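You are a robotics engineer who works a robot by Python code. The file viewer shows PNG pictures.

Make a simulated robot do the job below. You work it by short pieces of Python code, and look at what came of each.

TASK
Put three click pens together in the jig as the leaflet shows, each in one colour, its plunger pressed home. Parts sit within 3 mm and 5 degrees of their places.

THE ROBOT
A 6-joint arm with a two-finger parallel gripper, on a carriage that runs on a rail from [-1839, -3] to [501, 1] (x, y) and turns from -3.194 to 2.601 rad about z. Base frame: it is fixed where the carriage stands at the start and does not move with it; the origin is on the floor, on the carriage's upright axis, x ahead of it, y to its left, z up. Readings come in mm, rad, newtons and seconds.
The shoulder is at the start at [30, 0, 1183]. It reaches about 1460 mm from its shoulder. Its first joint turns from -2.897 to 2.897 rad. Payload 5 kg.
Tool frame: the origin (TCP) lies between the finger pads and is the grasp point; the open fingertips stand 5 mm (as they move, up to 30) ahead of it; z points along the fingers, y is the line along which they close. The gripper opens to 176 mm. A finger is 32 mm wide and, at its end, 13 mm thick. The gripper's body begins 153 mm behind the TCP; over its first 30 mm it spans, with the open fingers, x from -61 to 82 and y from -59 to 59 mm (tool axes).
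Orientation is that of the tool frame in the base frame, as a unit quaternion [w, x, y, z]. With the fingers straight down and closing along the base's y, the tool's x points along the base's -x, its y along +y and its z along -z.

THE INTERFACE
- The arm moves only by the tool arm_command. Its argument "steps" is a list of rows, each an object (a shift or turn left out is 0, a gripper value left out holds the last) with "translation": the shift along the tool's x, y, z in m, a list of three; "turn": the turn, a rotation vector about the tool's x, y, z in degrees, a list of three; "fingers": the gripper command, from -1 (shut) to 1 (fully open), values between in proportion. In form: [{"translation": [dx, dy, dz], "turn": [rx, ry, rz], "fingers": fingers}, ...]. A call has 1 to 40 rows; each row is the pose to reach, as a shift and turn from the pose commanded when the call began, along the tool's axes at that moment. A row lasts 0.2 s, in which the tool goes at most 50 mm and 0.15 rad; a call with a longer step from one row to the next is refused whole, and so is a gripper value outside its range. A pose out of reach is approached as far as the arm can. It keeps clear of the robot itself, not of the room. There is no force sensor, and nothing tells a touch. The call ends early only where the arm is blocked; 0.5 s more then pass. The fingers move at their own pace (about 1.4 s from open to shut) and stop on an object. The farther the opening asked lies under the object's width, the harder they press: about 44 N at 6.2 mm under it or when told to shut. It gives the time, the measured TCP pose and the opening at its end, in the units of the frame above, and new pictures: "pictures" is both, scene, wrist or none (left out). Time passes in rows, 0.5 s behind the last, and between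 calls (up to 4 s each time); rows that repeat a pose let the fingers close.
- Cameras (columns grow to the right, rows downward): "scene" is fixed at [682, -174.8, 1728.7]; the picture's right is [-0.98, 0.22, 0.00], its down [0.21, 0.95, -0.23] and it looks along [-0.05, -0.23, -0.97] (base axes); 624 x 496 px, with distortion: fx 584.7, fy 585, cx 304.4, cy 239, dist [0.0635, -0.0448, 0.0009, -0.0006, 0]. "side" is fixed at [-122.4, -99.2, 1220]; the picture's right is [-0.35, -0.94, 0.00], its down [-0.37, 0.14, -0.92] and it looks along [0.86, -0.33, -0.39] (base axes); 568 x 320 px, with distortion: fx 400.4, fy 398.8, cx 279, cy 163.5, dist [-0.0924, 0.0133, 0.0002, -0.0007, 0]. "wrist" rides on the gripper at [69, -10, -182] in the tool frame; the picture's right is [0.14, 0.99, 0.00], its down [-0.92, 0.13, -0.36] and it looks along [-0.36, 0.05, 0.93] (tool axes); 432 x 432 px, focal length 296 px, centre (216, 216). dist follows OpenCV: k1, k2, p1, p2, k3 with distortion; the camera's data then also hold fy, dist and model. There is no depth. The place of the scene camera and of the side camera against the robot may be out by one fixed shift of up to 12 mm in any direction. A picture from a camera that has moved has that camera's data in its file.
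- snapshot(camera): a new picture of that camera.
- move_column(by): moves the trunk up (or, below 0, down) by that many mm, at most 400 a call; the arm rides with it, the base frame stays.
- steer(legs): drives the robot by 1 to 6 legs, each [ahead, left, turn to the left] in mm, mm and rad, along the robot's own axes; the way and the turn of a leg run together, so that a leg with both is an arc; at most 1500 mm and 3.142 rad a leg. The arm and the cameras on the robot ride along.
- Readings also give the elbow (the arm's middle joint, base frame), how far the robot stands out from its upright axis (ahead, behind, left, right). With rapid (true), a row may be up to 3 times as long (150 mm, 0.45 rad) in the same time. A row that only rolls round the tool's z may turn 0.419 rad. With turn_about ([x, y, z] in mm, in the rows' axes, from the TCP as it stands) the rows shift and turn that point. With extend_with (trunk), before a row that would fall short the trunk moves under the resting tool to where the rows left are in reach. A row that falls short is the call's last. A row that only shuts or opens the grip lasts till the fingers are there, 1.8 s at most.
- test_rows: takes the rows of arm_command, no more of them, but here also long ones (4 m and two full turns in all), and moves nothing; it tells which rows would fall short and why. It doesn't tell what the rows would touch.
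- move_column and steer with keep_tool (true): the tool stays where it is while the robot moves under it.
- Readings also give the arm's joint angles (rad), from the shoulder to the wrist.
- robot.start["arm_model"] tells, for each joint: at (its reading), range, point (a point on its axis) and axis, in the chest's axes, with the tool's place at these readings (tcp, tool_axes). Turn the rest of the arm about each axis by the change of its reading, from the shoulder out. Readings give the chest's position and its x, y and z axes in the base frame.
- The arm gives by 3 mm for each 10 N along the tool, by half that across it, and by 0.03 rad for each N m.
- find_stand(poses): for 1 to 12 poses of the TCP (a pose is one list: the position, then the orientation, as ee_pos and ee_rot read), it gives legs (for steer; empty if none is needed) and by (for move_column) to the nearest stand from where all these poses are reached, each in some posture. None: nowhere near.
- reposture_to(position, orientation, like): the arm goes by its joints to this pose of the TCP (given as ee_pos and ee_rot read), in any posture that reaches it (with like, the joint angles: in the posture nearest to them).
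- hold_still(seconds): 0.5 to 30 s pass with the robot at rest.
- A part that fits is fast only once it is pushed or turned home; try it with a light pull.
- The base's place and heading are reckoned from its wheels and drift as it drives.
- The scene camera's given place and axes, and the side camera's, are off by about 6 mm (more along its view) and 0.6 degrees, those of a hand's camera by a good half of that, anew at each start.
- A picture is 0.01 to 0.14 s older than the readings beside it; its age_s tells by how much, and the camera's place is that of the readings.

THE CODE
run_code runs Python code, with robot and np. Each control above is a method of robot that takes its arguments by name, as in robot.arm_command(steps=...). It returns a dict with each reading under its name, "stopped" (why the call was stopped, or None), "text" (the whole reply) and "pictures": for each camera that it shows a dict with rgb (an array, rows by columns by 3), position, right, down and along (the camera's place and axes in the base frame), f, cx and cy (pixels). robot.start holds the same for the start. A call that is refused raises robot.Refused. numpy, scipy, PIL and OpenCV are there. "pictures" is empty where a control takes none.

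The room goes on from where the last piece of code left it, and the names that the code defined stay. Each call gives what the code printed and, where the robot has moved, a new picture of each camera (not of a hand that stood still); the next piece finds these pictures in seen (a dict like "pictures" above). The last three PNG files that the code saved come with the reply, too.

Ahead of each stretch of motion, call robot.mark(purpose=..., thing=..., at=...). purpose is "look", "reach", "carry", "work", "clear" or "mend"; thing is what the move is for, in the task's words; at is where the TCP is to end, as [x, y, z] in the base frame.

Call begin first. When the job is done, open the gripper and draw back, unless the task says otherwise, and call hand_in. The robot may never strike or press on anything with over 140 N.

Request:
begin()

```text
The code runs in /workdir/runs/start0.
time_s: 0.0
ee_pos: [575.7, -144.4, 1116.8]
ee_rot: [0.0, 0.0, 1.0, 0.0]
gripper_width: 176.1
joint angles: [0.257, 0.304, 0.0, 2.166, 0.0, 0.672, -0.257]
elbow: [258.4, -60.3, 1790.6]
trunk travel left (down, up): [-150.0, 200.0]
robot x, y, heading: [4.2, -0.7, 0.001]
stands out: [731.0, 2070.0, 332.0, 264.0]
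chest position: [-1.0, 0.7, 1183.3]
chest axes: [[1.0, 0.0, 0.0], [0.0, 1.0, 0.0], [0.0, 0.0, 1.0]]
at 0 s; pictures: scene, wrist, side
```

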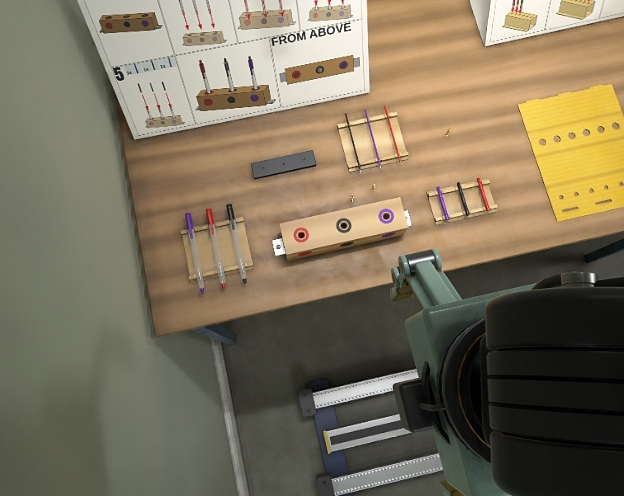

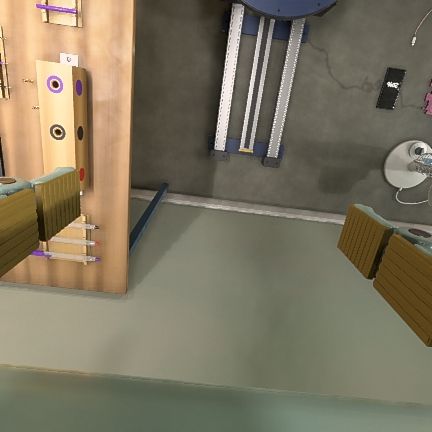

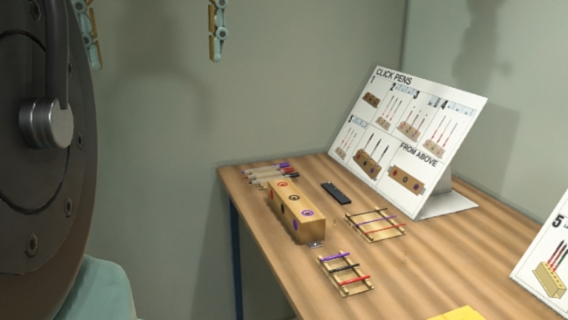

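```python
from PIL import Image
import cv2
print(robot.start.keys())
for k,v in robot.start.items():
    if k!='pictures': print(k, v)
P=robot.start['pictures']
for k,v in P.items():
    print(k,{a:(b if a!='rgb' else b.shape) for a,b in v.items()})
def crop(img,box,s,name):
    im=Image.fromarray(img).crop(box)
    im=im.resize((im.width*s,im.height*s),Image.BICUBIC); im.save(name)
crop(P['scene']['rgb'],(70,0,400,150),4,'a.png')
crop(P['side']['rgb'],(320,55,500,230),6,'b.png')
crop(P['scene']['rgb'],(170,90,510,310),4,'c.png')
```

```text
dict_keys(['stopped', 'text', 'time_s', 'ee_pos', 'ee_rot', 'gripper_width', 'joint angles', 'elbow', 'trunk travel left (down, up)', 'robot x, y, heading', 'stands out', 'chest position', 'chest axes', 'pictures', 'arm_model'])
stopped None
text time_s: 0.0
ee_pos: [575.7, -144.4, 1116.8]
ee_rot: [0.0, 0.0, 1.0, 0.0]
gripper_width: 176.1
joint angles: [0.257, 0.304, 0.0, 2.166, 0.0, 0.672, -0.257]
elbow: [258.4, -60.3, 1790.6]
trunk travel left (down, up): [-150.0, 200.0]
robot x, y, heading: [4.2, -0.7, 0.001]
stands out: [731.0, 2070.0, 332.0, 264.0]
chest position: [-1.0, 0.7, 1183.3]
chest axes: [[1.0, 0.0, 0.0], [0.0, 1.0, 0.0], [0.0, 0.0, 1.0]]
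time_s 0.0
ee_pos [575.7, -144.4, 1116.8]
ee_rot [0.0, 0.0, 1.0, 0.0]
gripper_width 176.1
joint angles [0.257, 0.304, 0.0, 2.166, 0.0, 0.672, -0.257]
elbow [258.4, -60.3, 1790.6]
trunk travel left (down, up) [-150.0, 200.0]
robot x, y, heading [4.2, -0.7, 0.001]
stands out [731.0, 2070.0, 332.0, 264.0]
chest position [-1.0, 0.7, 1183.3]
chest axes [[1.0, 0.0, 0.0], [0.0, 1.0, 0.0], [0.0, 0.0, 1.0]]
arm_model {'at': [0.25726, 0.30316, 0.0, 2.16665, 0.0, 0.67178, -0.25726], 'range': [[-2.86234, 2.86234], [-1.46608, 2.05949], [0.0, 0.0], [0.03491, 2.56563], [-2.86234, 2.86234], [-2.00713, 2.00713], [-3.00197, 3.00197]], 'point': [[30.0, 0.0, -178.0], [30.0, 0.0, 0.0], [86.3, -14.8, 186.0], [259.1, -60.3, 606.5], [383.8, -93.1, 516.7], [576.3, -143.7, 266.3], [576.3, -143.7, 196.3]], 'axis': [[0.0, 0.0, -1.0], [0.2544, 0.9671, 0.0], [0.0, 0.0, 0.0], [0.2544, 0.9671, 0.0], [0.6018, -0.1583, -0.7828], [0.2544, 0.9671, 0.0], [0.0, 0.0, -1.0]], 'slides': [False, False, False, False, False, False, False], 'tcp': [576.3, -143.7, -66.7], 'tool_axes': [[-1.0, -0.0001, 0.0], [-0.0001, 1.0, 0.0], [0.0, 0.0, -1.0]]}
scene {'position': array([ 682. , -174.8, 1728.7]), 'right': array([-0.9762,  0.2168,  0.    ]), 'down': array([ 0.2108,  0.9494, -0.2329]), 'along': array([-0.0505, -0.2274, -0.9725]), 'f': 584.7, 'cx': 304.4, 'cy': 239.0, 'fy': 585.0, 'dist': array([ 0.0635, -0.0448,  0.0009, -0.0006,  0.    ]), 'model': 'radial', 'age_s': 0.11, 'rgb': (496, 624, 3)}
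wrist {'position': array([ 507.1, -153.5, 1299.3]), 'right': array([-1.388e-01,  9.903e-01,  4.000e-04]), 'down': array([0.9229, 0.1292, 0.3629]), 'along': array([ 0.3593,  0.0507, -0.9318]), 'f': 295.9, 'cx': 216.0, 'cy': 216.0, 'age_s': 0.049, 'rgb': (432, 432, 3)}
side {'position': array([-122.4,  -99.2, 1220. ]), 'right': array([-0.3547, -0.935 ,  0.    ]), 'down': array([-0.3673,  0.1394, -0.9196]), 'along': array([ 0.8598, -0.3262, -0.3928]), 'f': 400.4, 'cx': 279.0, 'cy': 163.5, 'fy': 398.8, 'dist': array([-0.0924,  0.0133,  0.0002, -0.0007,  0.    ]), 'model': 'radial', 'age_s': 0.094, 'rgb': (320, 568, 3)}
at 0 s; pictures: a.png, b.png, c.png
```

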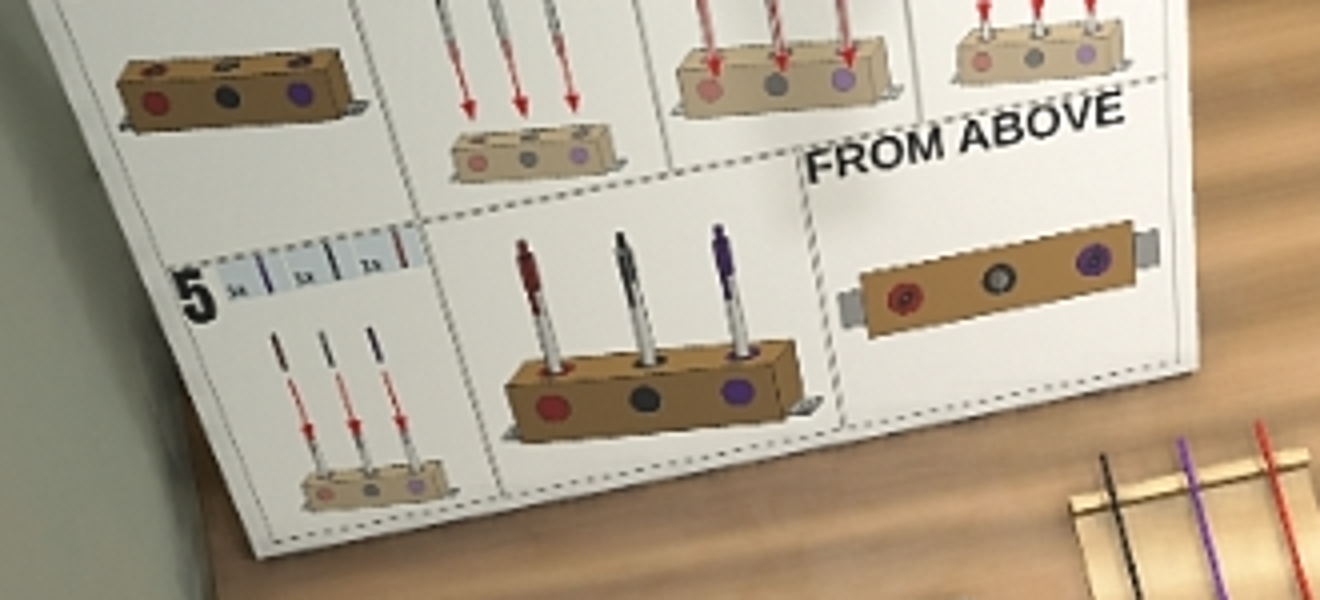

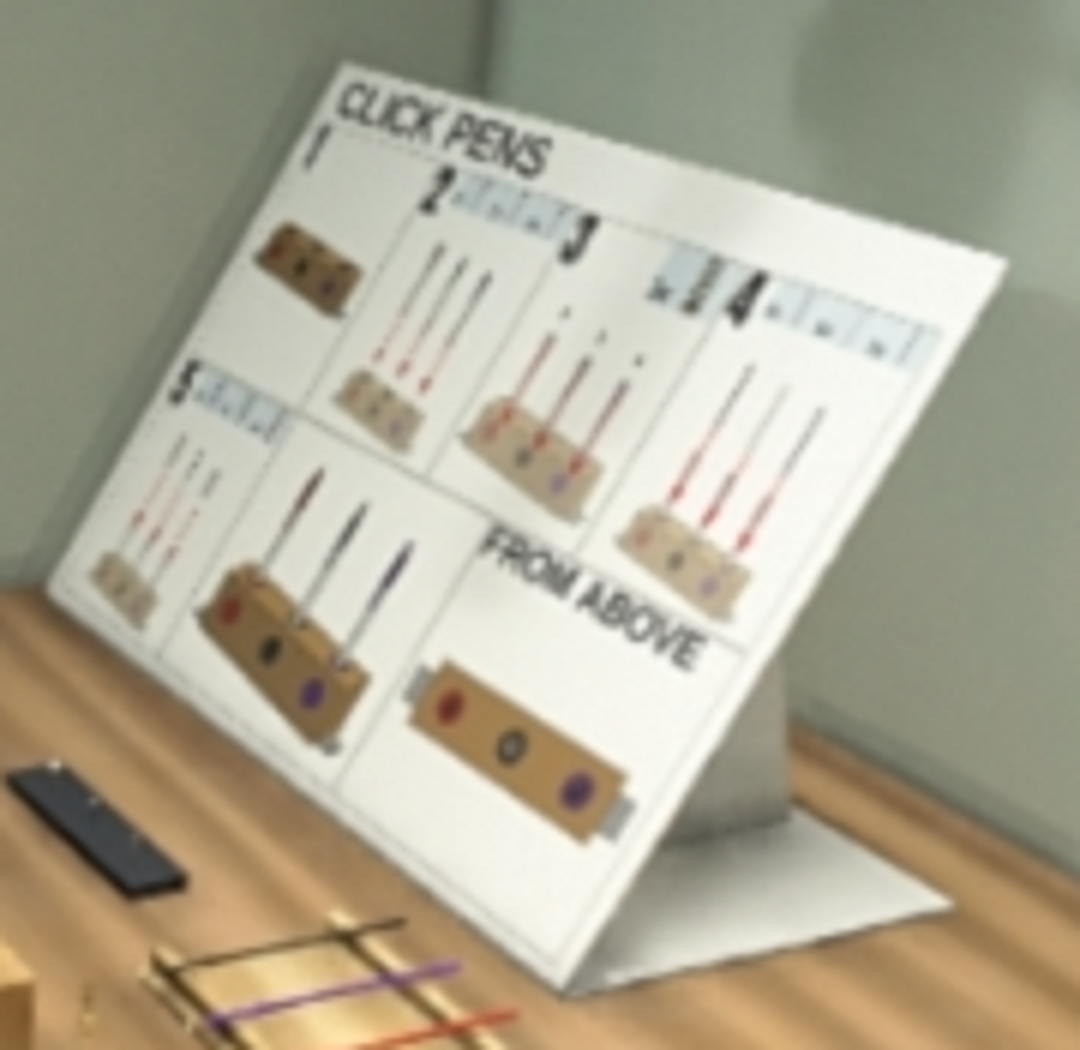

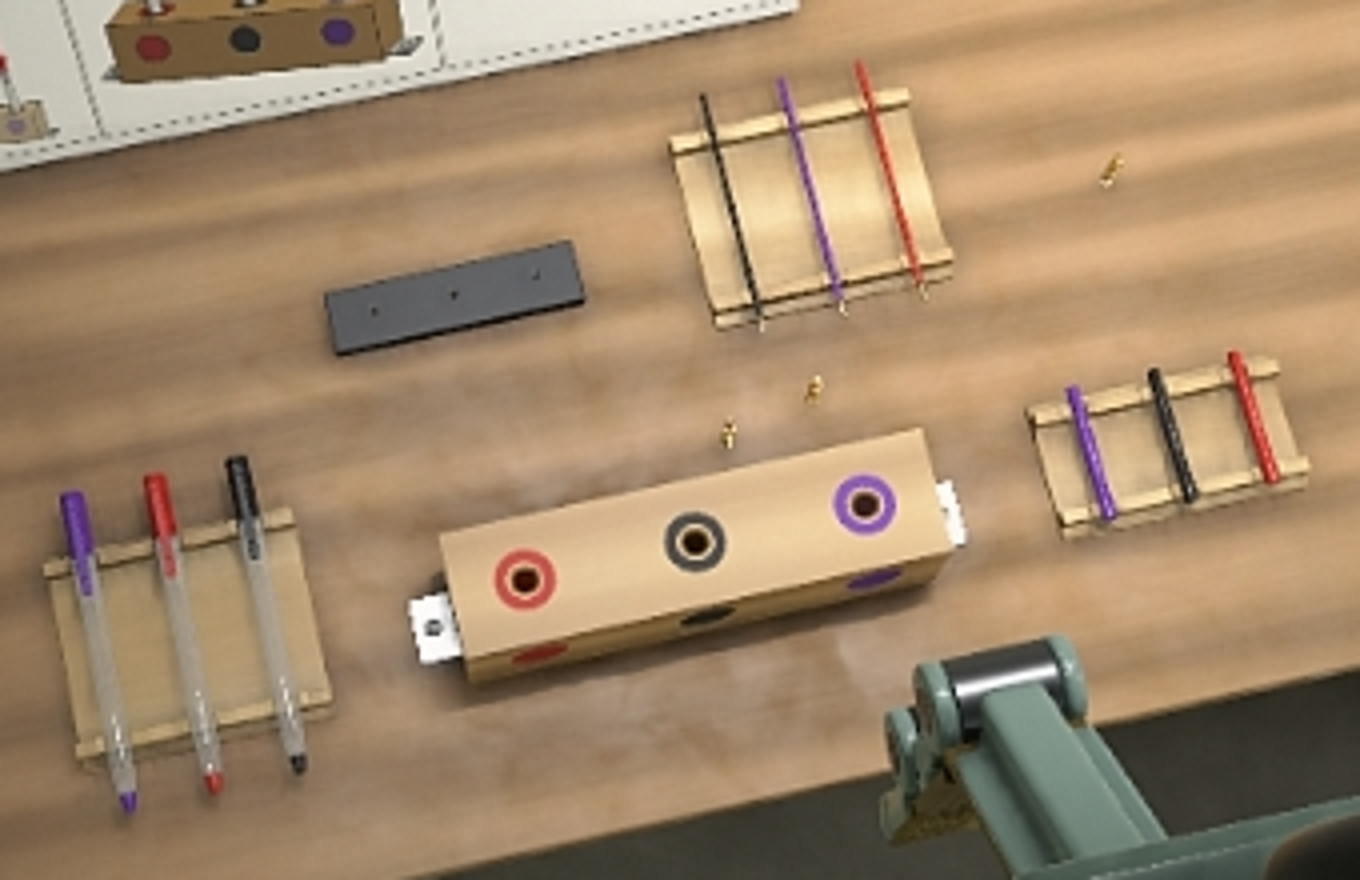

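```python
crop(P['scene']['rgb'],(240,110,400,215),8,'a.png')
crop(P['side']['rgb'],(230,150,420,310),7,'b.png')
crop(P['wrist']['rgb'],(0,0,140,290),5,'c.png')
```

```text
at 0 s; pictures: a.png, b.png, c.png
```

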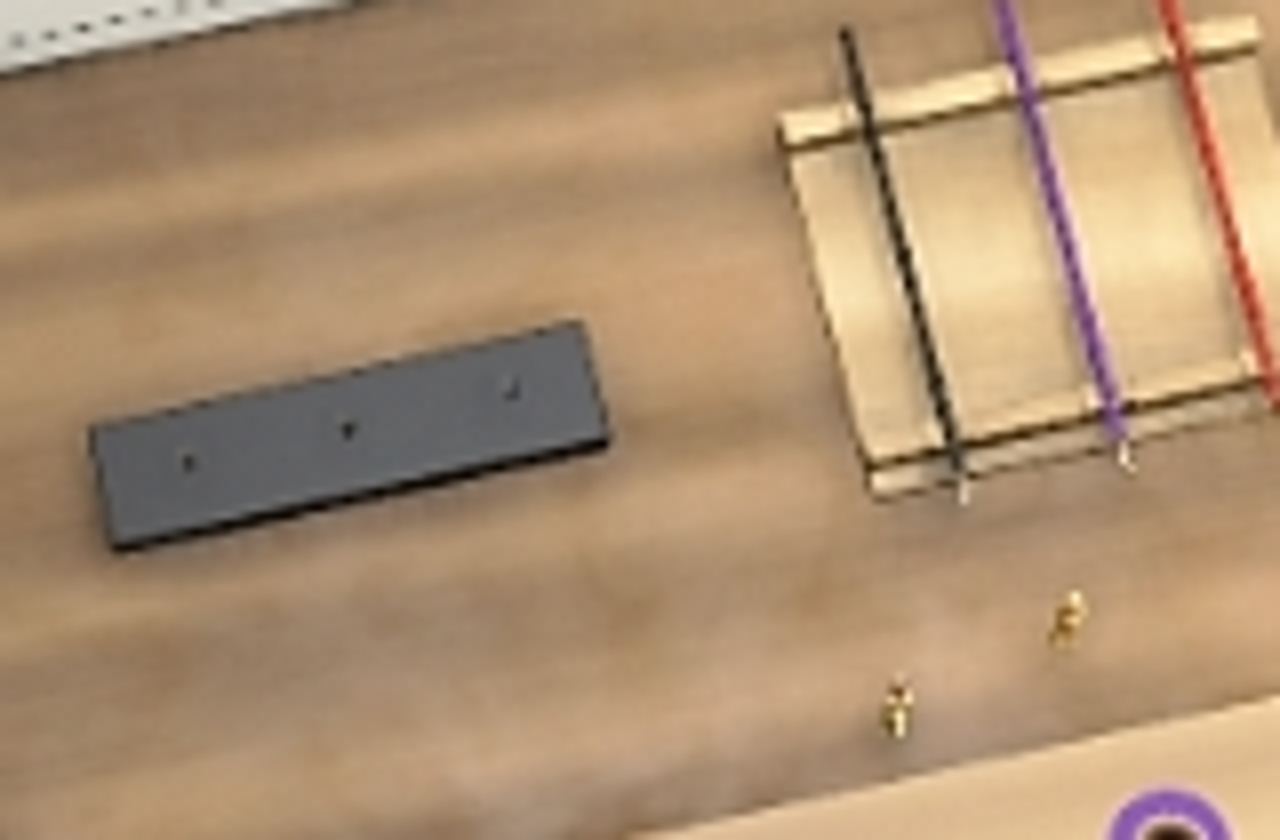

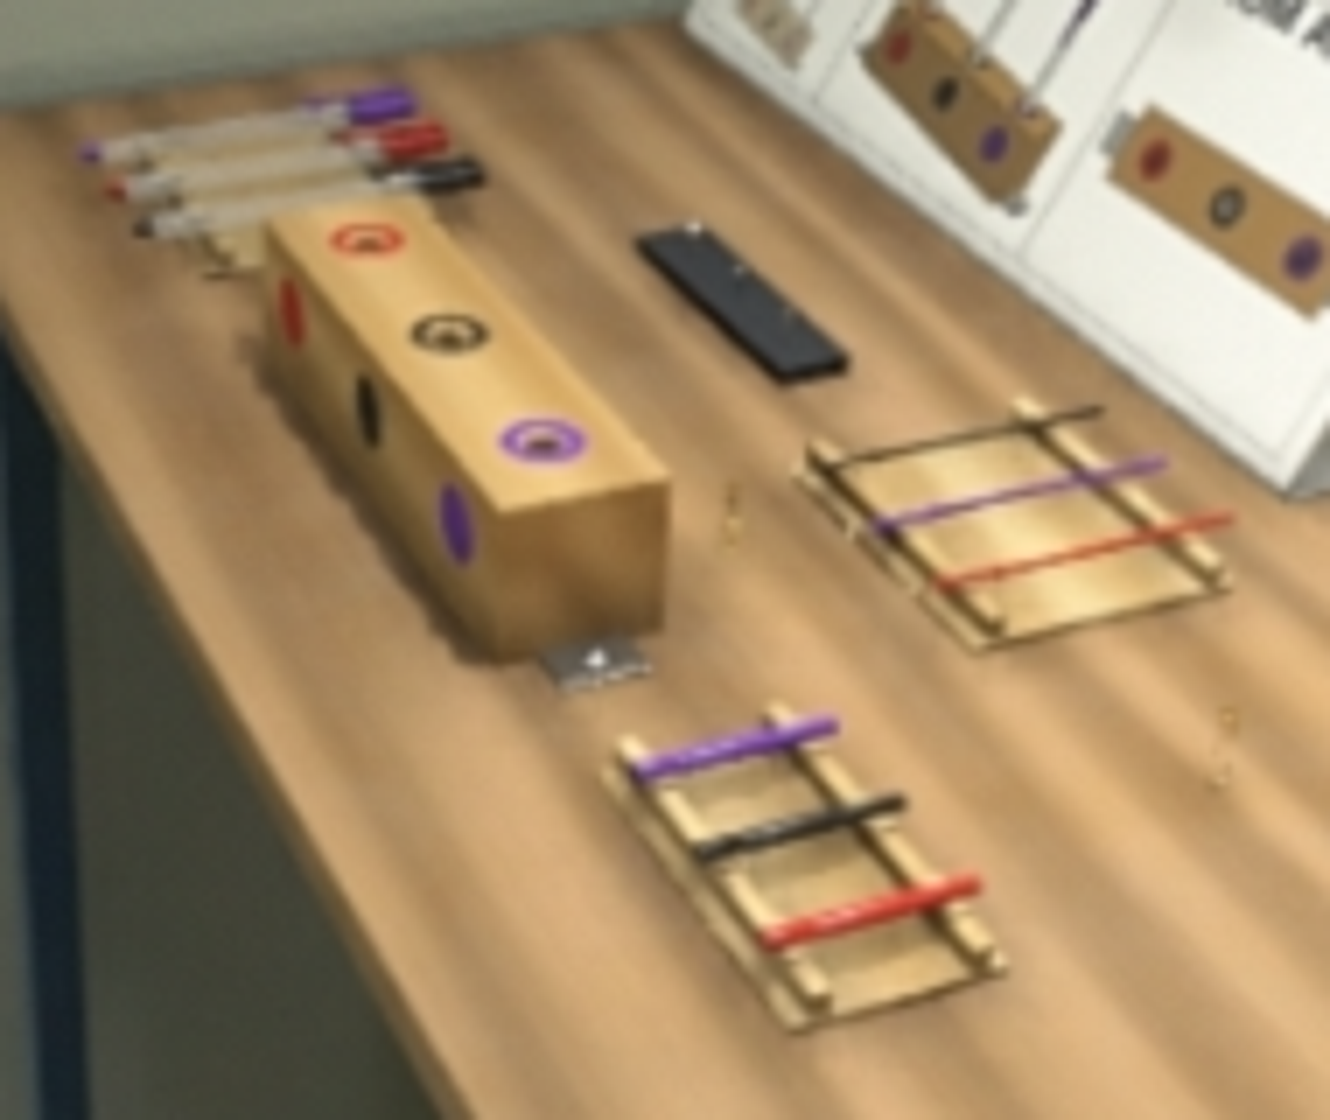

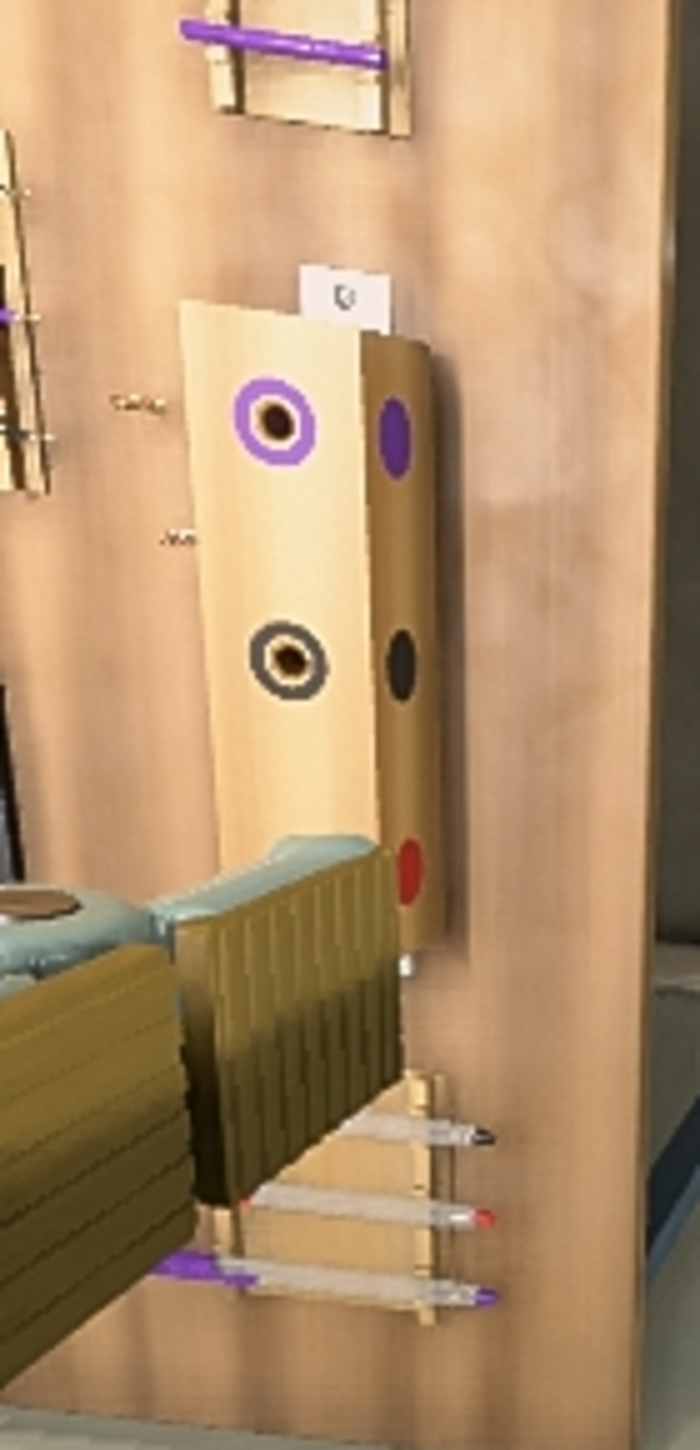

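```python
from scipy.spatial.transform import Rotation as Rot
from scipy.optimize import least_squares
np.set_printoptions(precision=2,suppress=True,linewidth=150)
def K_(c): return np.array([[c['f'],0,c['cx']],[0,c.get('fy',c['f']),c['cy']],[0,0,1.]])
def Rc(c): return np.array([c['right'],c['down'],c['along']],float)
def ray(c,uv):
    d=c.get('dist',None)
    p=cv2.undistortPoints(np.array([[uv]],float),K_(c),None if d is None else np.array(d,float))[0,0]
    v=Rc(c).T@np.array([p[0],p[1],1.]); return np.array(c['position'],float),v/np.linalg.norm(v)
def proj(c,X):
    X=np.atleast_2d(np.array(X,float))
    Xc=(X-c['position'])@Rc(c).T
    d=c.get('dist',None)
    uv,_=cv2.projectPoints(Xc,np.zeros(3),np.zeros(3),K_(c),None if d is None else np.array(d,float))
    return uv[:,0,:].squeeze()
def tri(obs):
    A=np.zeros((3,3));b=np.zeros(3)
    rs=[ray(c,uv) for c,uv in obs]
    for o,v in rs:
        M=np.eye(3)-np.outer(v,v);A+=M;b+=M@o
    X=np.linalg.solve(A,b)
    return X,[round(float(np.linalg.norm(np.cross(X-o,v))),1) for o,v in rs]
def onz(c,uv,z):
    o,v=ray(c,uv); return o+v*(z-o[2])/v[2]
S,D,W=P['scene'],P['side'],P['wrist']
sc=lambda x,y:(170+x/4-0.5,90+y/4-0.5)
sa=lambda x,y:(240+x/8-0.5,110+y/8-0.5)
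sd=lambda x,y:(230+x/7-0.5,150+y/7-0.5)
wr=lambda x,y:(x/5-0.5,y/5-0.5)
pts={'red':[(S,sc(525,579)),(D,sd(367,240))],
'black':[(S,sc(695,541)),(D,sd(449,333)),(W,wr(289,660))],
'purple':[(S,sc(865,504)),(D,sd(543,441)),(W,wr(275,422))],
'jigcorner':[(S,sc(921,429)),(D,sd(669,478)),(W,wr(181,300))],
'screw':[(S,sc(950,513)),(D,sd(597,660)),(W,wr(345,296))],
'bar p tip':[(S,sc(128,812)),(D,sd(80,155)),(W,wr(498,1298))],
'bar r tip':[(S,sc(214,793)),(D,sd(104,192)),(W,wr(497,1219))],
'bar k tip':[(S,sc(300,773)),(D,sd(133,231)),(W,wr(496,1138))],
'bar p top':[(S,sc(72,492)),(D,sd(413,101))],
'bar r top':[(S,sc(154,474)),(D,sd(447,136))],
'bar k top':[(S,sc(237,456)),(D,sd(483,173))],
'plu p a':[(S,sc(1073,387)),(D,sd(838,725)),(W,wr(181,28))],
'plu p b':[(S,sc(1109,520)),(D,sd(636,772)),(W,wr(387,59))],
'plu k a':[(S,sc(1154,369)),(D,sd(905,802))],
'plu k b':[(S,sc(1190,502)),(D,sd(698,853))],
'plu r a':[(S,sc(1234,352)),(D,sd(981,884))],
'plu r b':[(S,sc(1273,483)),(D,sd(765,939))],
'ref k top':[(S,sc(703,94)),(D,sd(1104,410))],
'ref p top':[(S,sc(782,78)),(D,sd(1167,463))],
'ref r top':[(S,sc(859,61)),(D,sd(1235,517))],
'ref p tip':[(S,sc(844,316)),(D,sd(845,533)),(W,wr(40,319))],
'spr2 top':[(S,sa(1077,595)),(D,sd(733,484)),(W,wr(111,401))],
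'spr2 bot':[(S,sa(1060,642)),(D,sd(733,545)),(W,wr(166,406))],
'spr3 top':[(S,sc(1118,155)),(D,sd(1229,708))],
'spr3 bot':[(S,sc(1105,186)),(D,sd(1219,785))],
'spr1 top':[(S,sa(897,680)),(W,wr(163,537))],
'pin1':[(S,sa(190,462)),(D,sd(695,240))],
'pin2':[(S,sa(348,430)),(D,sd(740,280))],
'pin3':[(S,sa(512,392)),(D,sd(788,322))],
}
for k,o in pts.items(): print(k,*tri(o))
```

```text
red [ 638.97 -395.57  820.9 ] [0.4, 0.4]
black [ 576.61 -395.65  819.42] [7.9, 2.7, 9.7]
purple [ 507.18 -396.14  818.67] [8.9, 2.2, 10.2]
jigcorner [ 477.62 -421.89  817.36] [9.6, 1.8, 10.6]
screw [ 465.69 -395.86  770.88] [11.1, 2.1, 12.3]
bar p tip [ 819.62 -344.41  785.36] [4.7, 4.5, 8.0]
bar r tip [ 784.64 -344.3   785.24] [5.0, 4.0, 8.0]
bar k tip [ 749.72 -344.75  785.08] [5.7, 4.2, 8.7]
bar p top [ 813.73 -482.04  786.78] [0.2, 0.2]
bar r top [ 779.16 -482.35  786.05] [0.0, 0.0]
bar k top [ 743.92 -482.43  785.65] [0.3, 0.3]
plu p a [ 402.43 -436.43  779.95] [10.5, 1.3, 11.2]
plu p b [ 402.69 -376.76  780.3 ] [9.7, 1.3, 10.5]
plu k a [ 358.95 -433.68  785.87] [2.5, 2.5]
plu k b [ 359.94 -375.18  785.77] [1.6, 1.6]
plu r a [ 324.17 -433.73  786.06] [2.3, 2.3]
plu r b [ 324.74 -374.98  786.86] [2.0, 2.0]
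ref k top [ 514.63 -600.14  782.18] [1.7, 1.7]
ref p top [ 479.4  -599.42  782.34] [2.2, 2.2]
ref r top [ 444.89 -599.32  782.81] [2.5, 2.5]
ref p tip [ 487.85 -487.91  778.58] [9.7, 1.6, 10.5]
spr2 top [ 507.91 -460.12  790.77] [9.9, 2.1, 11.0]
spr2 bot [ 508.21 -458.71  767.7 ] [8.6, 3.5, 10.8]
spr3 top [ 351.5  -526.24  795.35] [3.3, 3.3]
spr3 bot [ 351.19 -524.7   770.66] [1.5, 1.5]
spr1 top [ 549.23 -438.71  814.76] [8.4, 8.4]
pin1 [ 674.35 -535.05  780.48] [0.3, 0.3]
pin2 [ 639.77 -534.71  780.83] [0.3, 0.3]
pin3 [ 603.85 -534.33  782.27] [1.0, 1.0]
at 0 s; pictures: none, as the robot has not moved
```

```python
crop(W['rgb'],(312,180,432,360),6,'a.png')
crop(W['rgb'],(0,140,120,300),6,'b.png')
crop(D['rgb'],(50,0,260,90),6,'c.png')
lf={'bl':[(S,(70+260/4-.5,557/4-.5)),(D,(320+47/6-.5,55+593/6-.5))],'br':[(S,(70+1197/4-.5,371/4-.5)),(D,(320+563/6-.5,55+995/6-.5))]}
for k,o in lf.items(): print(k,*tri(o))
for uv in [(320+343/6,55+62/6),(320+1008/6,55+260/6)]:
    o,v=ray(D,uv); 
    for x in (855,480): print(x,o+v*(x-o[0])/v[0])
print(onz(S,(155,335),770),onz(S,(620,233),770),onz(W,(127,293),770),onz(W,(135,0),770))
```

```text
bl [ 882.65 -638.2   770.87] [0.4, 0.4]
br [ 463.03 -633.93  772.06] [2.2, 2.2]
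855 [ 855.   -770.54 1034.61]
480 [ 480.   -512.96 1105.74]
855 [  855.   -1239.08   901.72]
480 [ 480.   -801.74 1023.83]
[ 901.89 -295.92  770.  ] [ 116.1  -295.15  770.  ] [ 912.35 -288.46  770.  ] [ 384.86 -292.68  770.  ]
at 0 s; pictures: a.png, b.png, c.png
```

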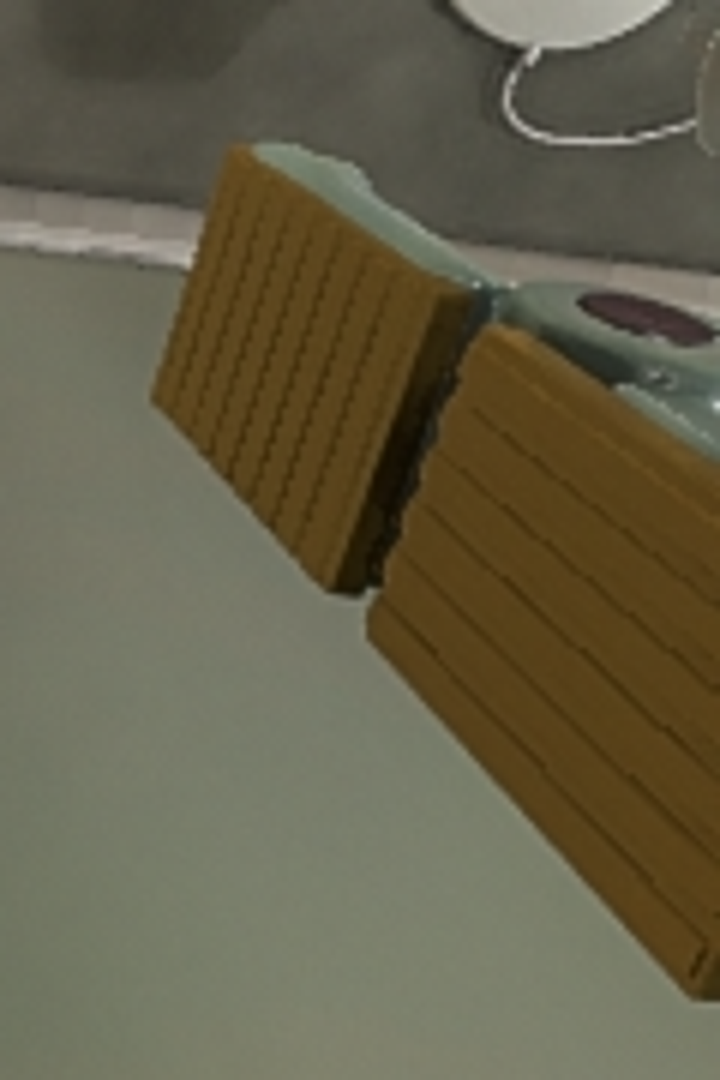

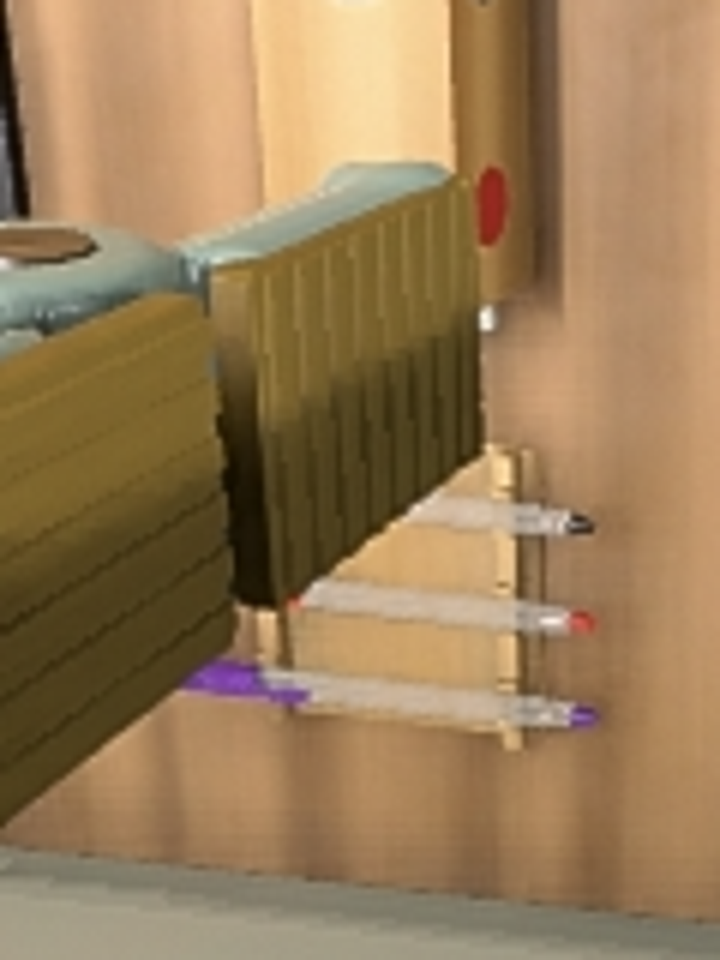

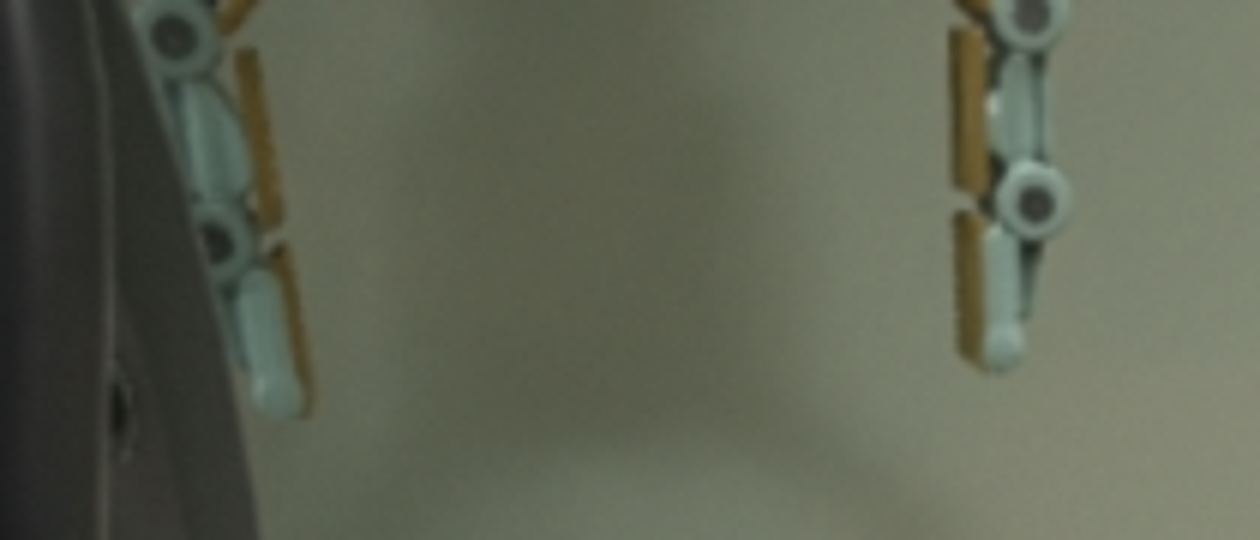

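```python
def q2R(q): return Rot.from_quat([q[1],q[2],q[3],q[0]]).as_matrix()
def R2q(R):
    q=Rot.from_matrix(R).as_quat(); return [q[3],q[0],q[1],q[2]]
st=robot.start
R0=q2R(st['ee_rot']);p0=np.array(st['ee_pos'])
cam_t=R0.T@(W['position']-p0); cam_R=Rc(W)@R0
print(cam_t); print(np.round(cam_R,4).tolist())
WT=dict(position=cam_t,right=cam_R[0],down=cam_R[1],along=cam_R[2],f=W['f'],cx=216.,cy=216.)
def onplane(c,uv,ax,val):
    o,v=ray(c,uv); return o+v*(val-o[ax])/v[ax]
for x,y in [(229,148),(151,401),(330,592),(440,285),(490,325),(367,630),(693,998)]:
    print(onplane(WT,(312+x/6-.5,180+y/6-.5),1,88))
for x,y in [(470,178),(482,455),(283,605),(258,268),(165,293),(232,640)]:
    print(onplane(WT,(x/6-.5,140+y/6-.5),1,-88))
AM=st['arm_model']
def fk(q,chest=np.array(st['chest position'])):
    R=np.eye(3);t=np.zeros(3);pts=[]
    for i in range(7):
        a=np.array(AM['axis'][i]);p=np.array(AM['point'][i])
        pts.append(R@p+t+chest)
        if np.linalg.norm(a)<.5: continue
        Ri=Rot.from_rotvec(a/np.linalg.norm(a)*(q[i]-AM['at'][i])).as_matrix()
        t=t+R@(p-Ri@p);R=R@Ri
    return R@np.array(AM['tcp'])+t+chest,R@np.array(AM['tool_axes']).T,pts
def ik(p,R,q0):
    idx=[0,1,3,4,5,6]
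    def f(x):
        q=np.zeros(7);q[idx]=x
        pp,RR,_=fk(q)
        return np.r_[(pp-p)/300,Rot.from_matrix(RR@R.T).as_rotvec()]
    r=least_squares(f,np.array(q0)[idx]);q=np.zeros(7);q[idx]=r.x
    return q,r.cost
def Rtool(xdir,zdir):
    z=np.array(zdir,float);z/=np.linalg.norm(z);x=np.array(xdir,float);x-=z*(x@z);x/=np.linalg.norm(x)
    return np.c_[x,np.cross(z,x),z]
Rx=lambda a:Rot.from_euler('x',a,degrees=True).as_matrix()
Ry=lambda a:Rot.from_euler('y',a,degrees=True).as_matrix()
Rz=lambda a:Rot.from_euler('z',a,degrees=True).as_matrix()
for sgn in (-1,1):
    Rg=Rtool([0,sgn,0],[0,0,-1])
    for gx in (790,330):
        q,c=ik(np.array([gx,-440,810.]),Rg,[.5,.6,0,2,0,.6,-.5+sgn*1.57]);print(sgn,gx,q,c)
        for a in (30,60,90):
            q,c=ik(np.array([gx+(575-gx)*a/90,-400,900.]),Rx(-a)@Rg,q);print('   ',a,q,round(c,6),fk(q)[2][3],fk(q)[2][5])
```

```text
[  68.6   -9.1 -182.5]
[[0.1388, 0.9903, -0.0004], [-0.9229, 0.1292, -0.3629], [-0.3593, 0.0507, 0.9318]]
[17.44 88.    3.89]
[-13.87  88.     3.16]
[-11.98  88.   -39.68]
[ 19.4   88.   -38.84]
[ 19.21  88.   -46.86]
[-11.57  88.   -46.45]
[-10.8   88.   -90.33]
[ 17.84 -88.    -1.86]
[-13.37 -88.    -0.91]
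[-11.74 -88.   -41.65]
[ 19.07 -88.   -41.62]
[ 20.55 -88.   -54.17]
[-11.12 -88.   -49.58]
-1 790 [ 0.52  0.99  0.    1.53  0.    0.62 -2.1 ] 9.817428100993818e-21
    30 [ 0.33  0.8   0.    1.93 -1.17  0.54 -0.83] 0.0 [ 501.4  -159.81 1601.68] [ 718.33 -233.5  1188.39]
    60 [ 0.18  0.94  0.    2.14 -1.71  1.04 -0.08] 0.0 [ 569.68  -97.61 1532.53] [ 646.67 -111.61 1066.5 ]
    90 [ 0.12  1.22  0.    2.18 -1.69  1.6   0.25] 0.0 [ 649.04  -76.17 1366.63] [575. -67. 900.]
-1 330 [ 0.97  0.78  0.    2.36 -0.   -0.   -2.54] 9.622408388752966e-21
    30 [ 0.55  0.68  0.    2.55  0.91 -0.57 -3.01] 0.0 [ 406.46 -230.35 1660.9 ] [ 411.67 -233.5  1188.39]
    60 [ 0.24  0.93  0.    2.45  1.21 -1.12 -2.87] 0.0 [ 562.43 -128.35 1533.68] [ 493.33 -111.61 1066.5 ]
    90 [ 0.12  1.22  0.    2.18  1.45 -1.6  -2.89] 0.0 [ 649.03  -76.2  1366.63] [575. -67. 900.]
1 790 [0.52 0.99 0.   1.53 0.   0.62 1.05] 9.865875499090277e-21
    30 [ 0.33  0.8   0.    1.93 -1.17  0.54  2.31] 0.0 [ 501.4  -159.81 1601.68] [ 718.33 -233.5  1188.39]
    60 [ 0.18  0.94  0.    2.14 -1.71  1.04  3.06] 0.0 [ 569.68  -97.61 1532.53] [ 646.67 -111.61 1066.5 ]
    90 [ 0.12  1.22  0.    2.18 -1.69  1.6   3.39] 0.0 [ 649.04  -76.17 1366.63] [575. -67. 900.]
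1 330 [ 0.97  0.78  0.    2.36 -0.   -0.    0.6 ] 8.26918046923025e-21
    30 [ 0.55  0.68  0.    2.55  0.91 -0.57  0.13] 0.0 [ 406.46 -230.35 1660.9 ] [ 411.67 -233.5  1188.39]
    60 [ 0.24  0.93  0.    2.45  1.21 -1.12  0.27] 0.0 [ 562.43 -128.35 1533.68] [ 493.33 -111.61 1066.5 ]
    90 [ 0.12  1.22  0.    2.18  1.45 -1.6   0.25] 0.0 [ 649.03  -76.2  1366.63] [575. -67. 900.]
at 0 s; pictures: none, as the robot has not moved
```

```python
print('wall',onz(S,(222,345),0),onz(S,(247,490),0),onz(W,(200,199),0),onz(W,(330,213),0))
from scipy.spatial.transform import Slerp
from scipy.interpolate import CubicSpline, PchipInterpolator
last=st; LOG=[]   # wrist views with poses
def pose(r=None):
    r=r or last
    return np.array(r['ee_pos'],float),q2R(r['ee_rot'])
def keep(r,name):
    LOG.append(dict(name=name,p=pose(r)[0],R=pose(r)[1],w=r['gripper_width'],pics=dict(r['pictures'])))
keep(st,'start')
fw=lambda w: float(np.clip(w/88.-1,-1,1))
def plan(wps,vmax=42.,wmax=0.13,ease=True,start=None,minrows=2):
    """wps: list of (p,R); smooth path from the present pose; returns list of poses"""
    p0,R0=start or pose()
    ps=np.array([p0]+[np.array(w[0],float) for w in wps]);Rs=[R0]+[w[1] for w in wps]
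    rv=np.array([Rot.from_matrix(R@R0.T).as_rotvec() for R in Rs])
    seg=[max(np.linalg.norm(ps[i+1]-ps[i])/vmax,Rot.from_matrix(Rs[i+1]@Rs[i].T).magnitude()/wmax,1e-3) for i in range(len(wps))]
    u=np.r_[0,np.cumsum(seg)]
    if len(wps)>1: fp=PchipInterpolator(u,ps);fr=PchipInterpolator(u,rv)
    else: fp=lambda t:ps[0]+np.outer(t/u[-1],ps[1]-ps[0]); fr=lambda t:np.outer(t/u[-1],rv[1])
    t=np.linspace(0,u[-1],400);PP=fp(t);RV=fr(t)
    RR=Rot.from_rotvec(RV)
    ds=np.maximum(np.linalg.norm(np.diff(PP,axis=0),axis=1)/vmax,(RR[1:]*RR[:-1].inv()).magnitude()/wmax)+1e-9
    s=np.r_[0,np.cumsum(ds)]
    n=max(minrows,int(np.ceil(s[-1])))
    while True:
        wgt=np.ones(n)
        if ease and n>=3: wgt[0]=.5;wgt[-1]=.35
        if ease and n>=5: wgt[-2]=.7;wgt[1]=.85
        if s[-1]/wgt.sum()<=1.0: break
        n+=1
    tt=np.interp(np.cumsum(wgt)/wgt.sum()*s[-1],s,t)
    return [(p,Rot.from_rotvec(r).as_matrix()@R0) for p,r in zip(fp(tt),fr(tt))]
def rows(poses,width=None,start=None):
    p0,R0=start or pose();out=[]
    for i,(p,R) in enumerate(poses):
        d={'translation':(R0.T@(p-p0)/1000).tolist(),'turn':np.degrees(Rot.from_matrix(R0.T@R).as_rotvec()).tolist()}
        w=width[i] if isinstance(width,(list,tuple)) else width
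        if w is not None: d['fingers']=fw(w)
        out.append(d)
    return out
def report(r,tgt=None):
    p,R=pose(r);s=f"t={r['time_s']} p={p} w={r['gripper_width']} stop={r['stopped']} q={np.array(r['joint angles'])} chest z={r['chest position'][2]}"
    if tgt is not None: s+=f" err={p-tgt[0]} rot={np.degrees(Rot.from_matrix(R@tgt[1].T).as_rotvec())}"
    print(s)
def send(steps,name,tgt=None,side=True):
    global last
    r=robot.arm_command(steps=steps,pictures='both');last=r
    if side and 'side' not in r['pictures']:
        r['pictures']['side']=robot.snapshot(camera='side')['pictures']['side']
    keep(r,name);report(r,tgt);return r
def go(wps,name,width=None,**k):
    return send(rows(plan(wps,**k),width),name,(np.array(wps[-1][0],float),wps[-1][1]))
RG=Rtool([0,-1,0],[0,0,-1])
pl=plan([((700,-370,1020),Rz(-30)@RG),((815,-430,900),RG)])
print(len(pl)); print(robot.test_rows(steps=rows(pl,22))['text'])
```

```text
wall [ 894.28 -322.16    0.  ] [897.51  74.06   0.  ] [ 935.05 -167.51    0.  ] [918.94 445.11   0.  ]
15
every row is in reach
at 0 s; pictures: scene, wrist, side
```

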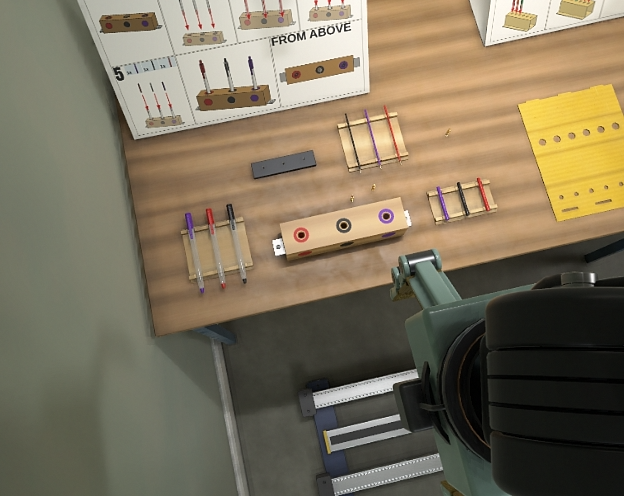

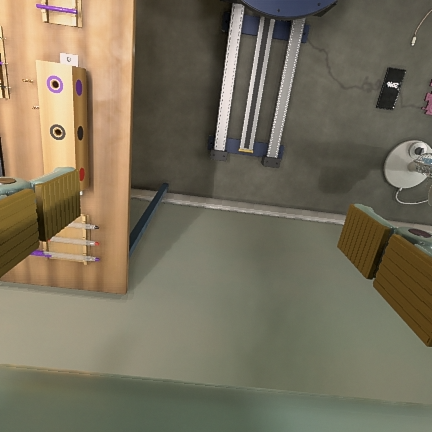

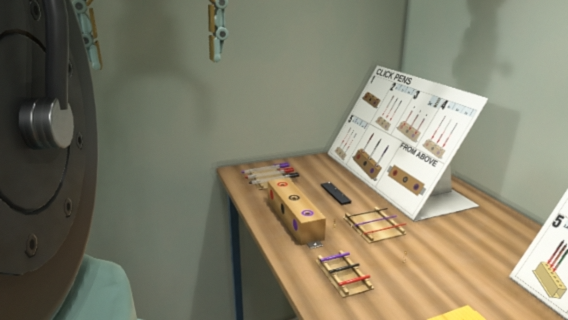

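```python
robot.mark(purpose='reach',thing='purple barrel',at=[818,-430,810])
r=go([((690,-400,1010),Rz(-20)@RG)],'way1',width=22)
def big(c,name,s=3,box=None):
    crop(c['rgb'],box or (0,0,c['rgb'].shape[1],c['rgb'].shape[0]),s,name)
big(r['pictures']['wrist'],'a.png')
```

```text
t=2.7 p=[ 690.3 -398.9 1009.2] w=21.6 stop=None q=[ 0.55  0.66  0.    1.78  0.01  0.71 -1.78] chest z=1183.3 err=[ 0.3  1.1 -0.8] rot=[0.35 0.1  0.21]
at 3 s; pictures: scene, wrist, side, a.png
```

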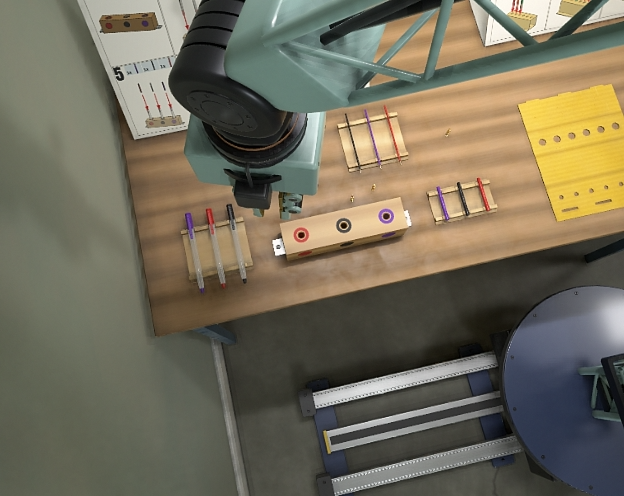

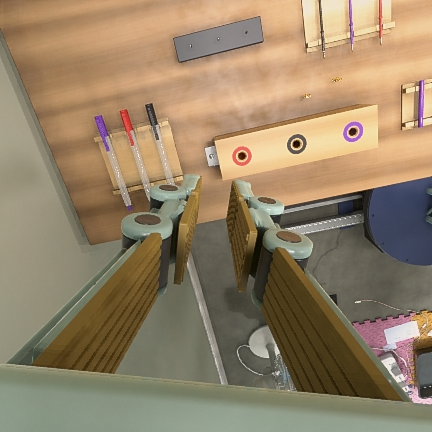

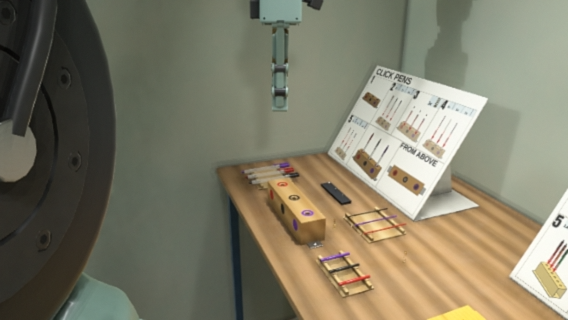

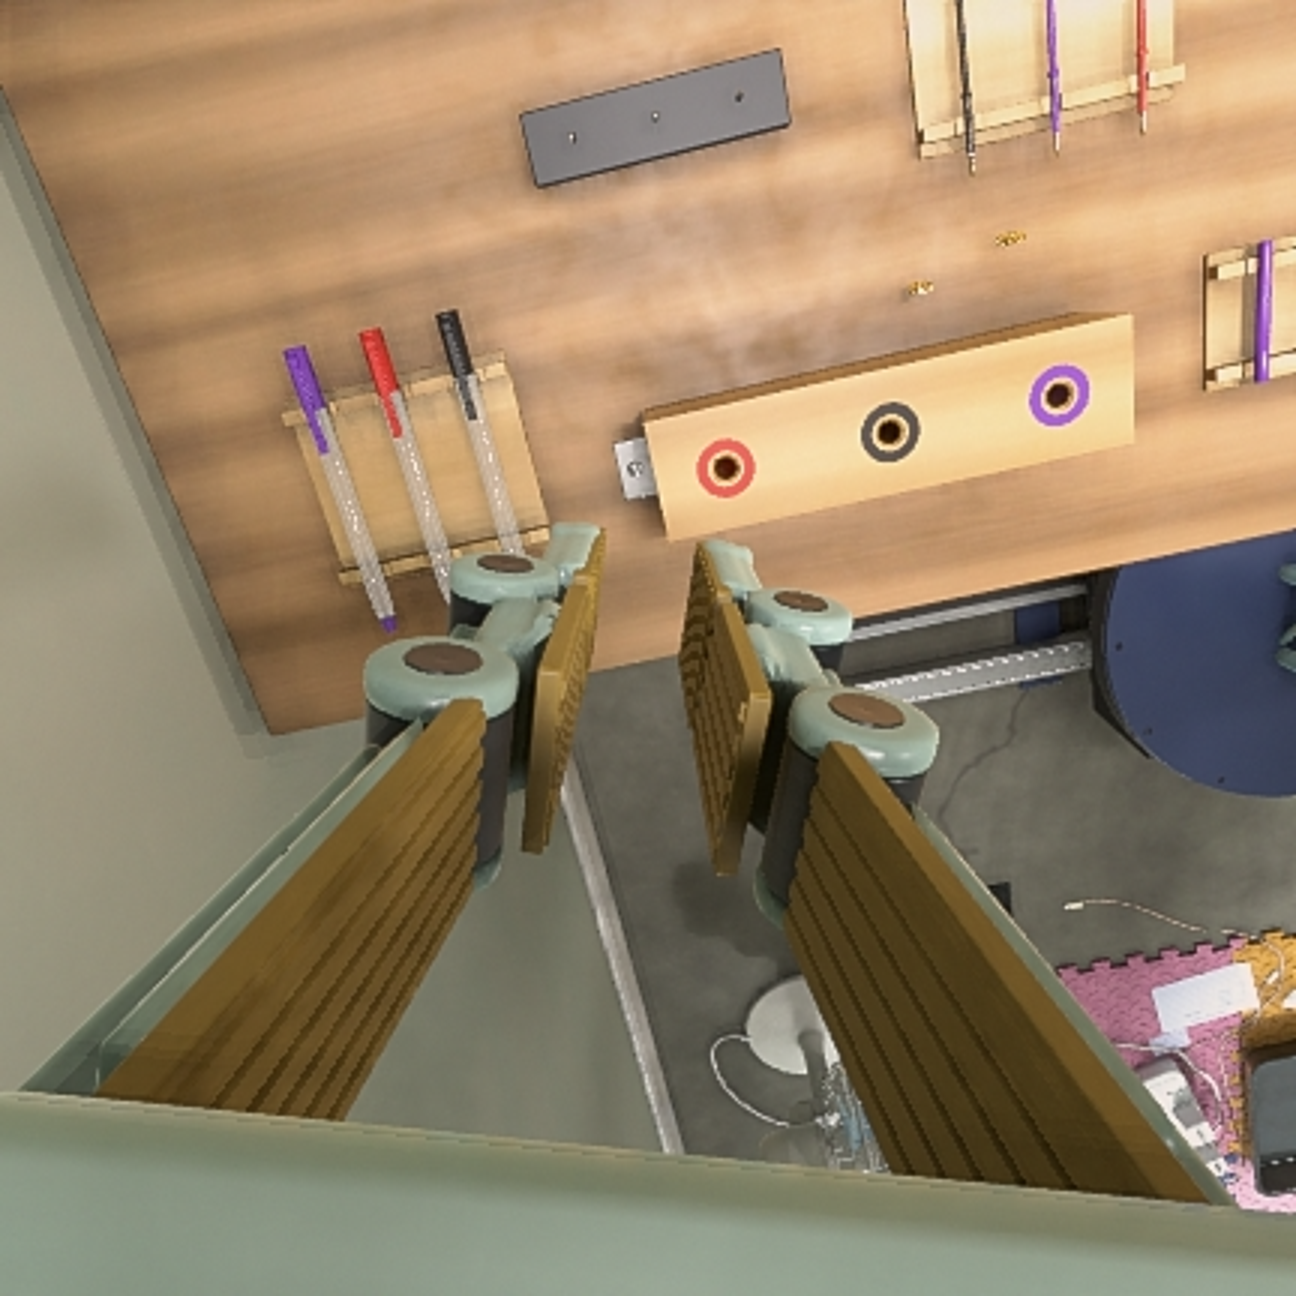

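```python
r=go([((795,-428,895),RG)],'way2')
big(r['pictures']['wrist'],'a.png')
big(r['pictures']['side'],'b.png',8,(220,100,340,210))
```

```text
t=4.5 p=[ 795.2 -428.9  895.4] w=21.6 stop=None q=[ 0.51  0.9   0.    1.53 -0.    0.71 -2.08] chest z=1183.3 err=[ 0.2 -0.9  0.4] rot=[-0.24 -0.08  0.  ]
at 5 s; pictures: scene, wrist, side, a.png, b.png
```

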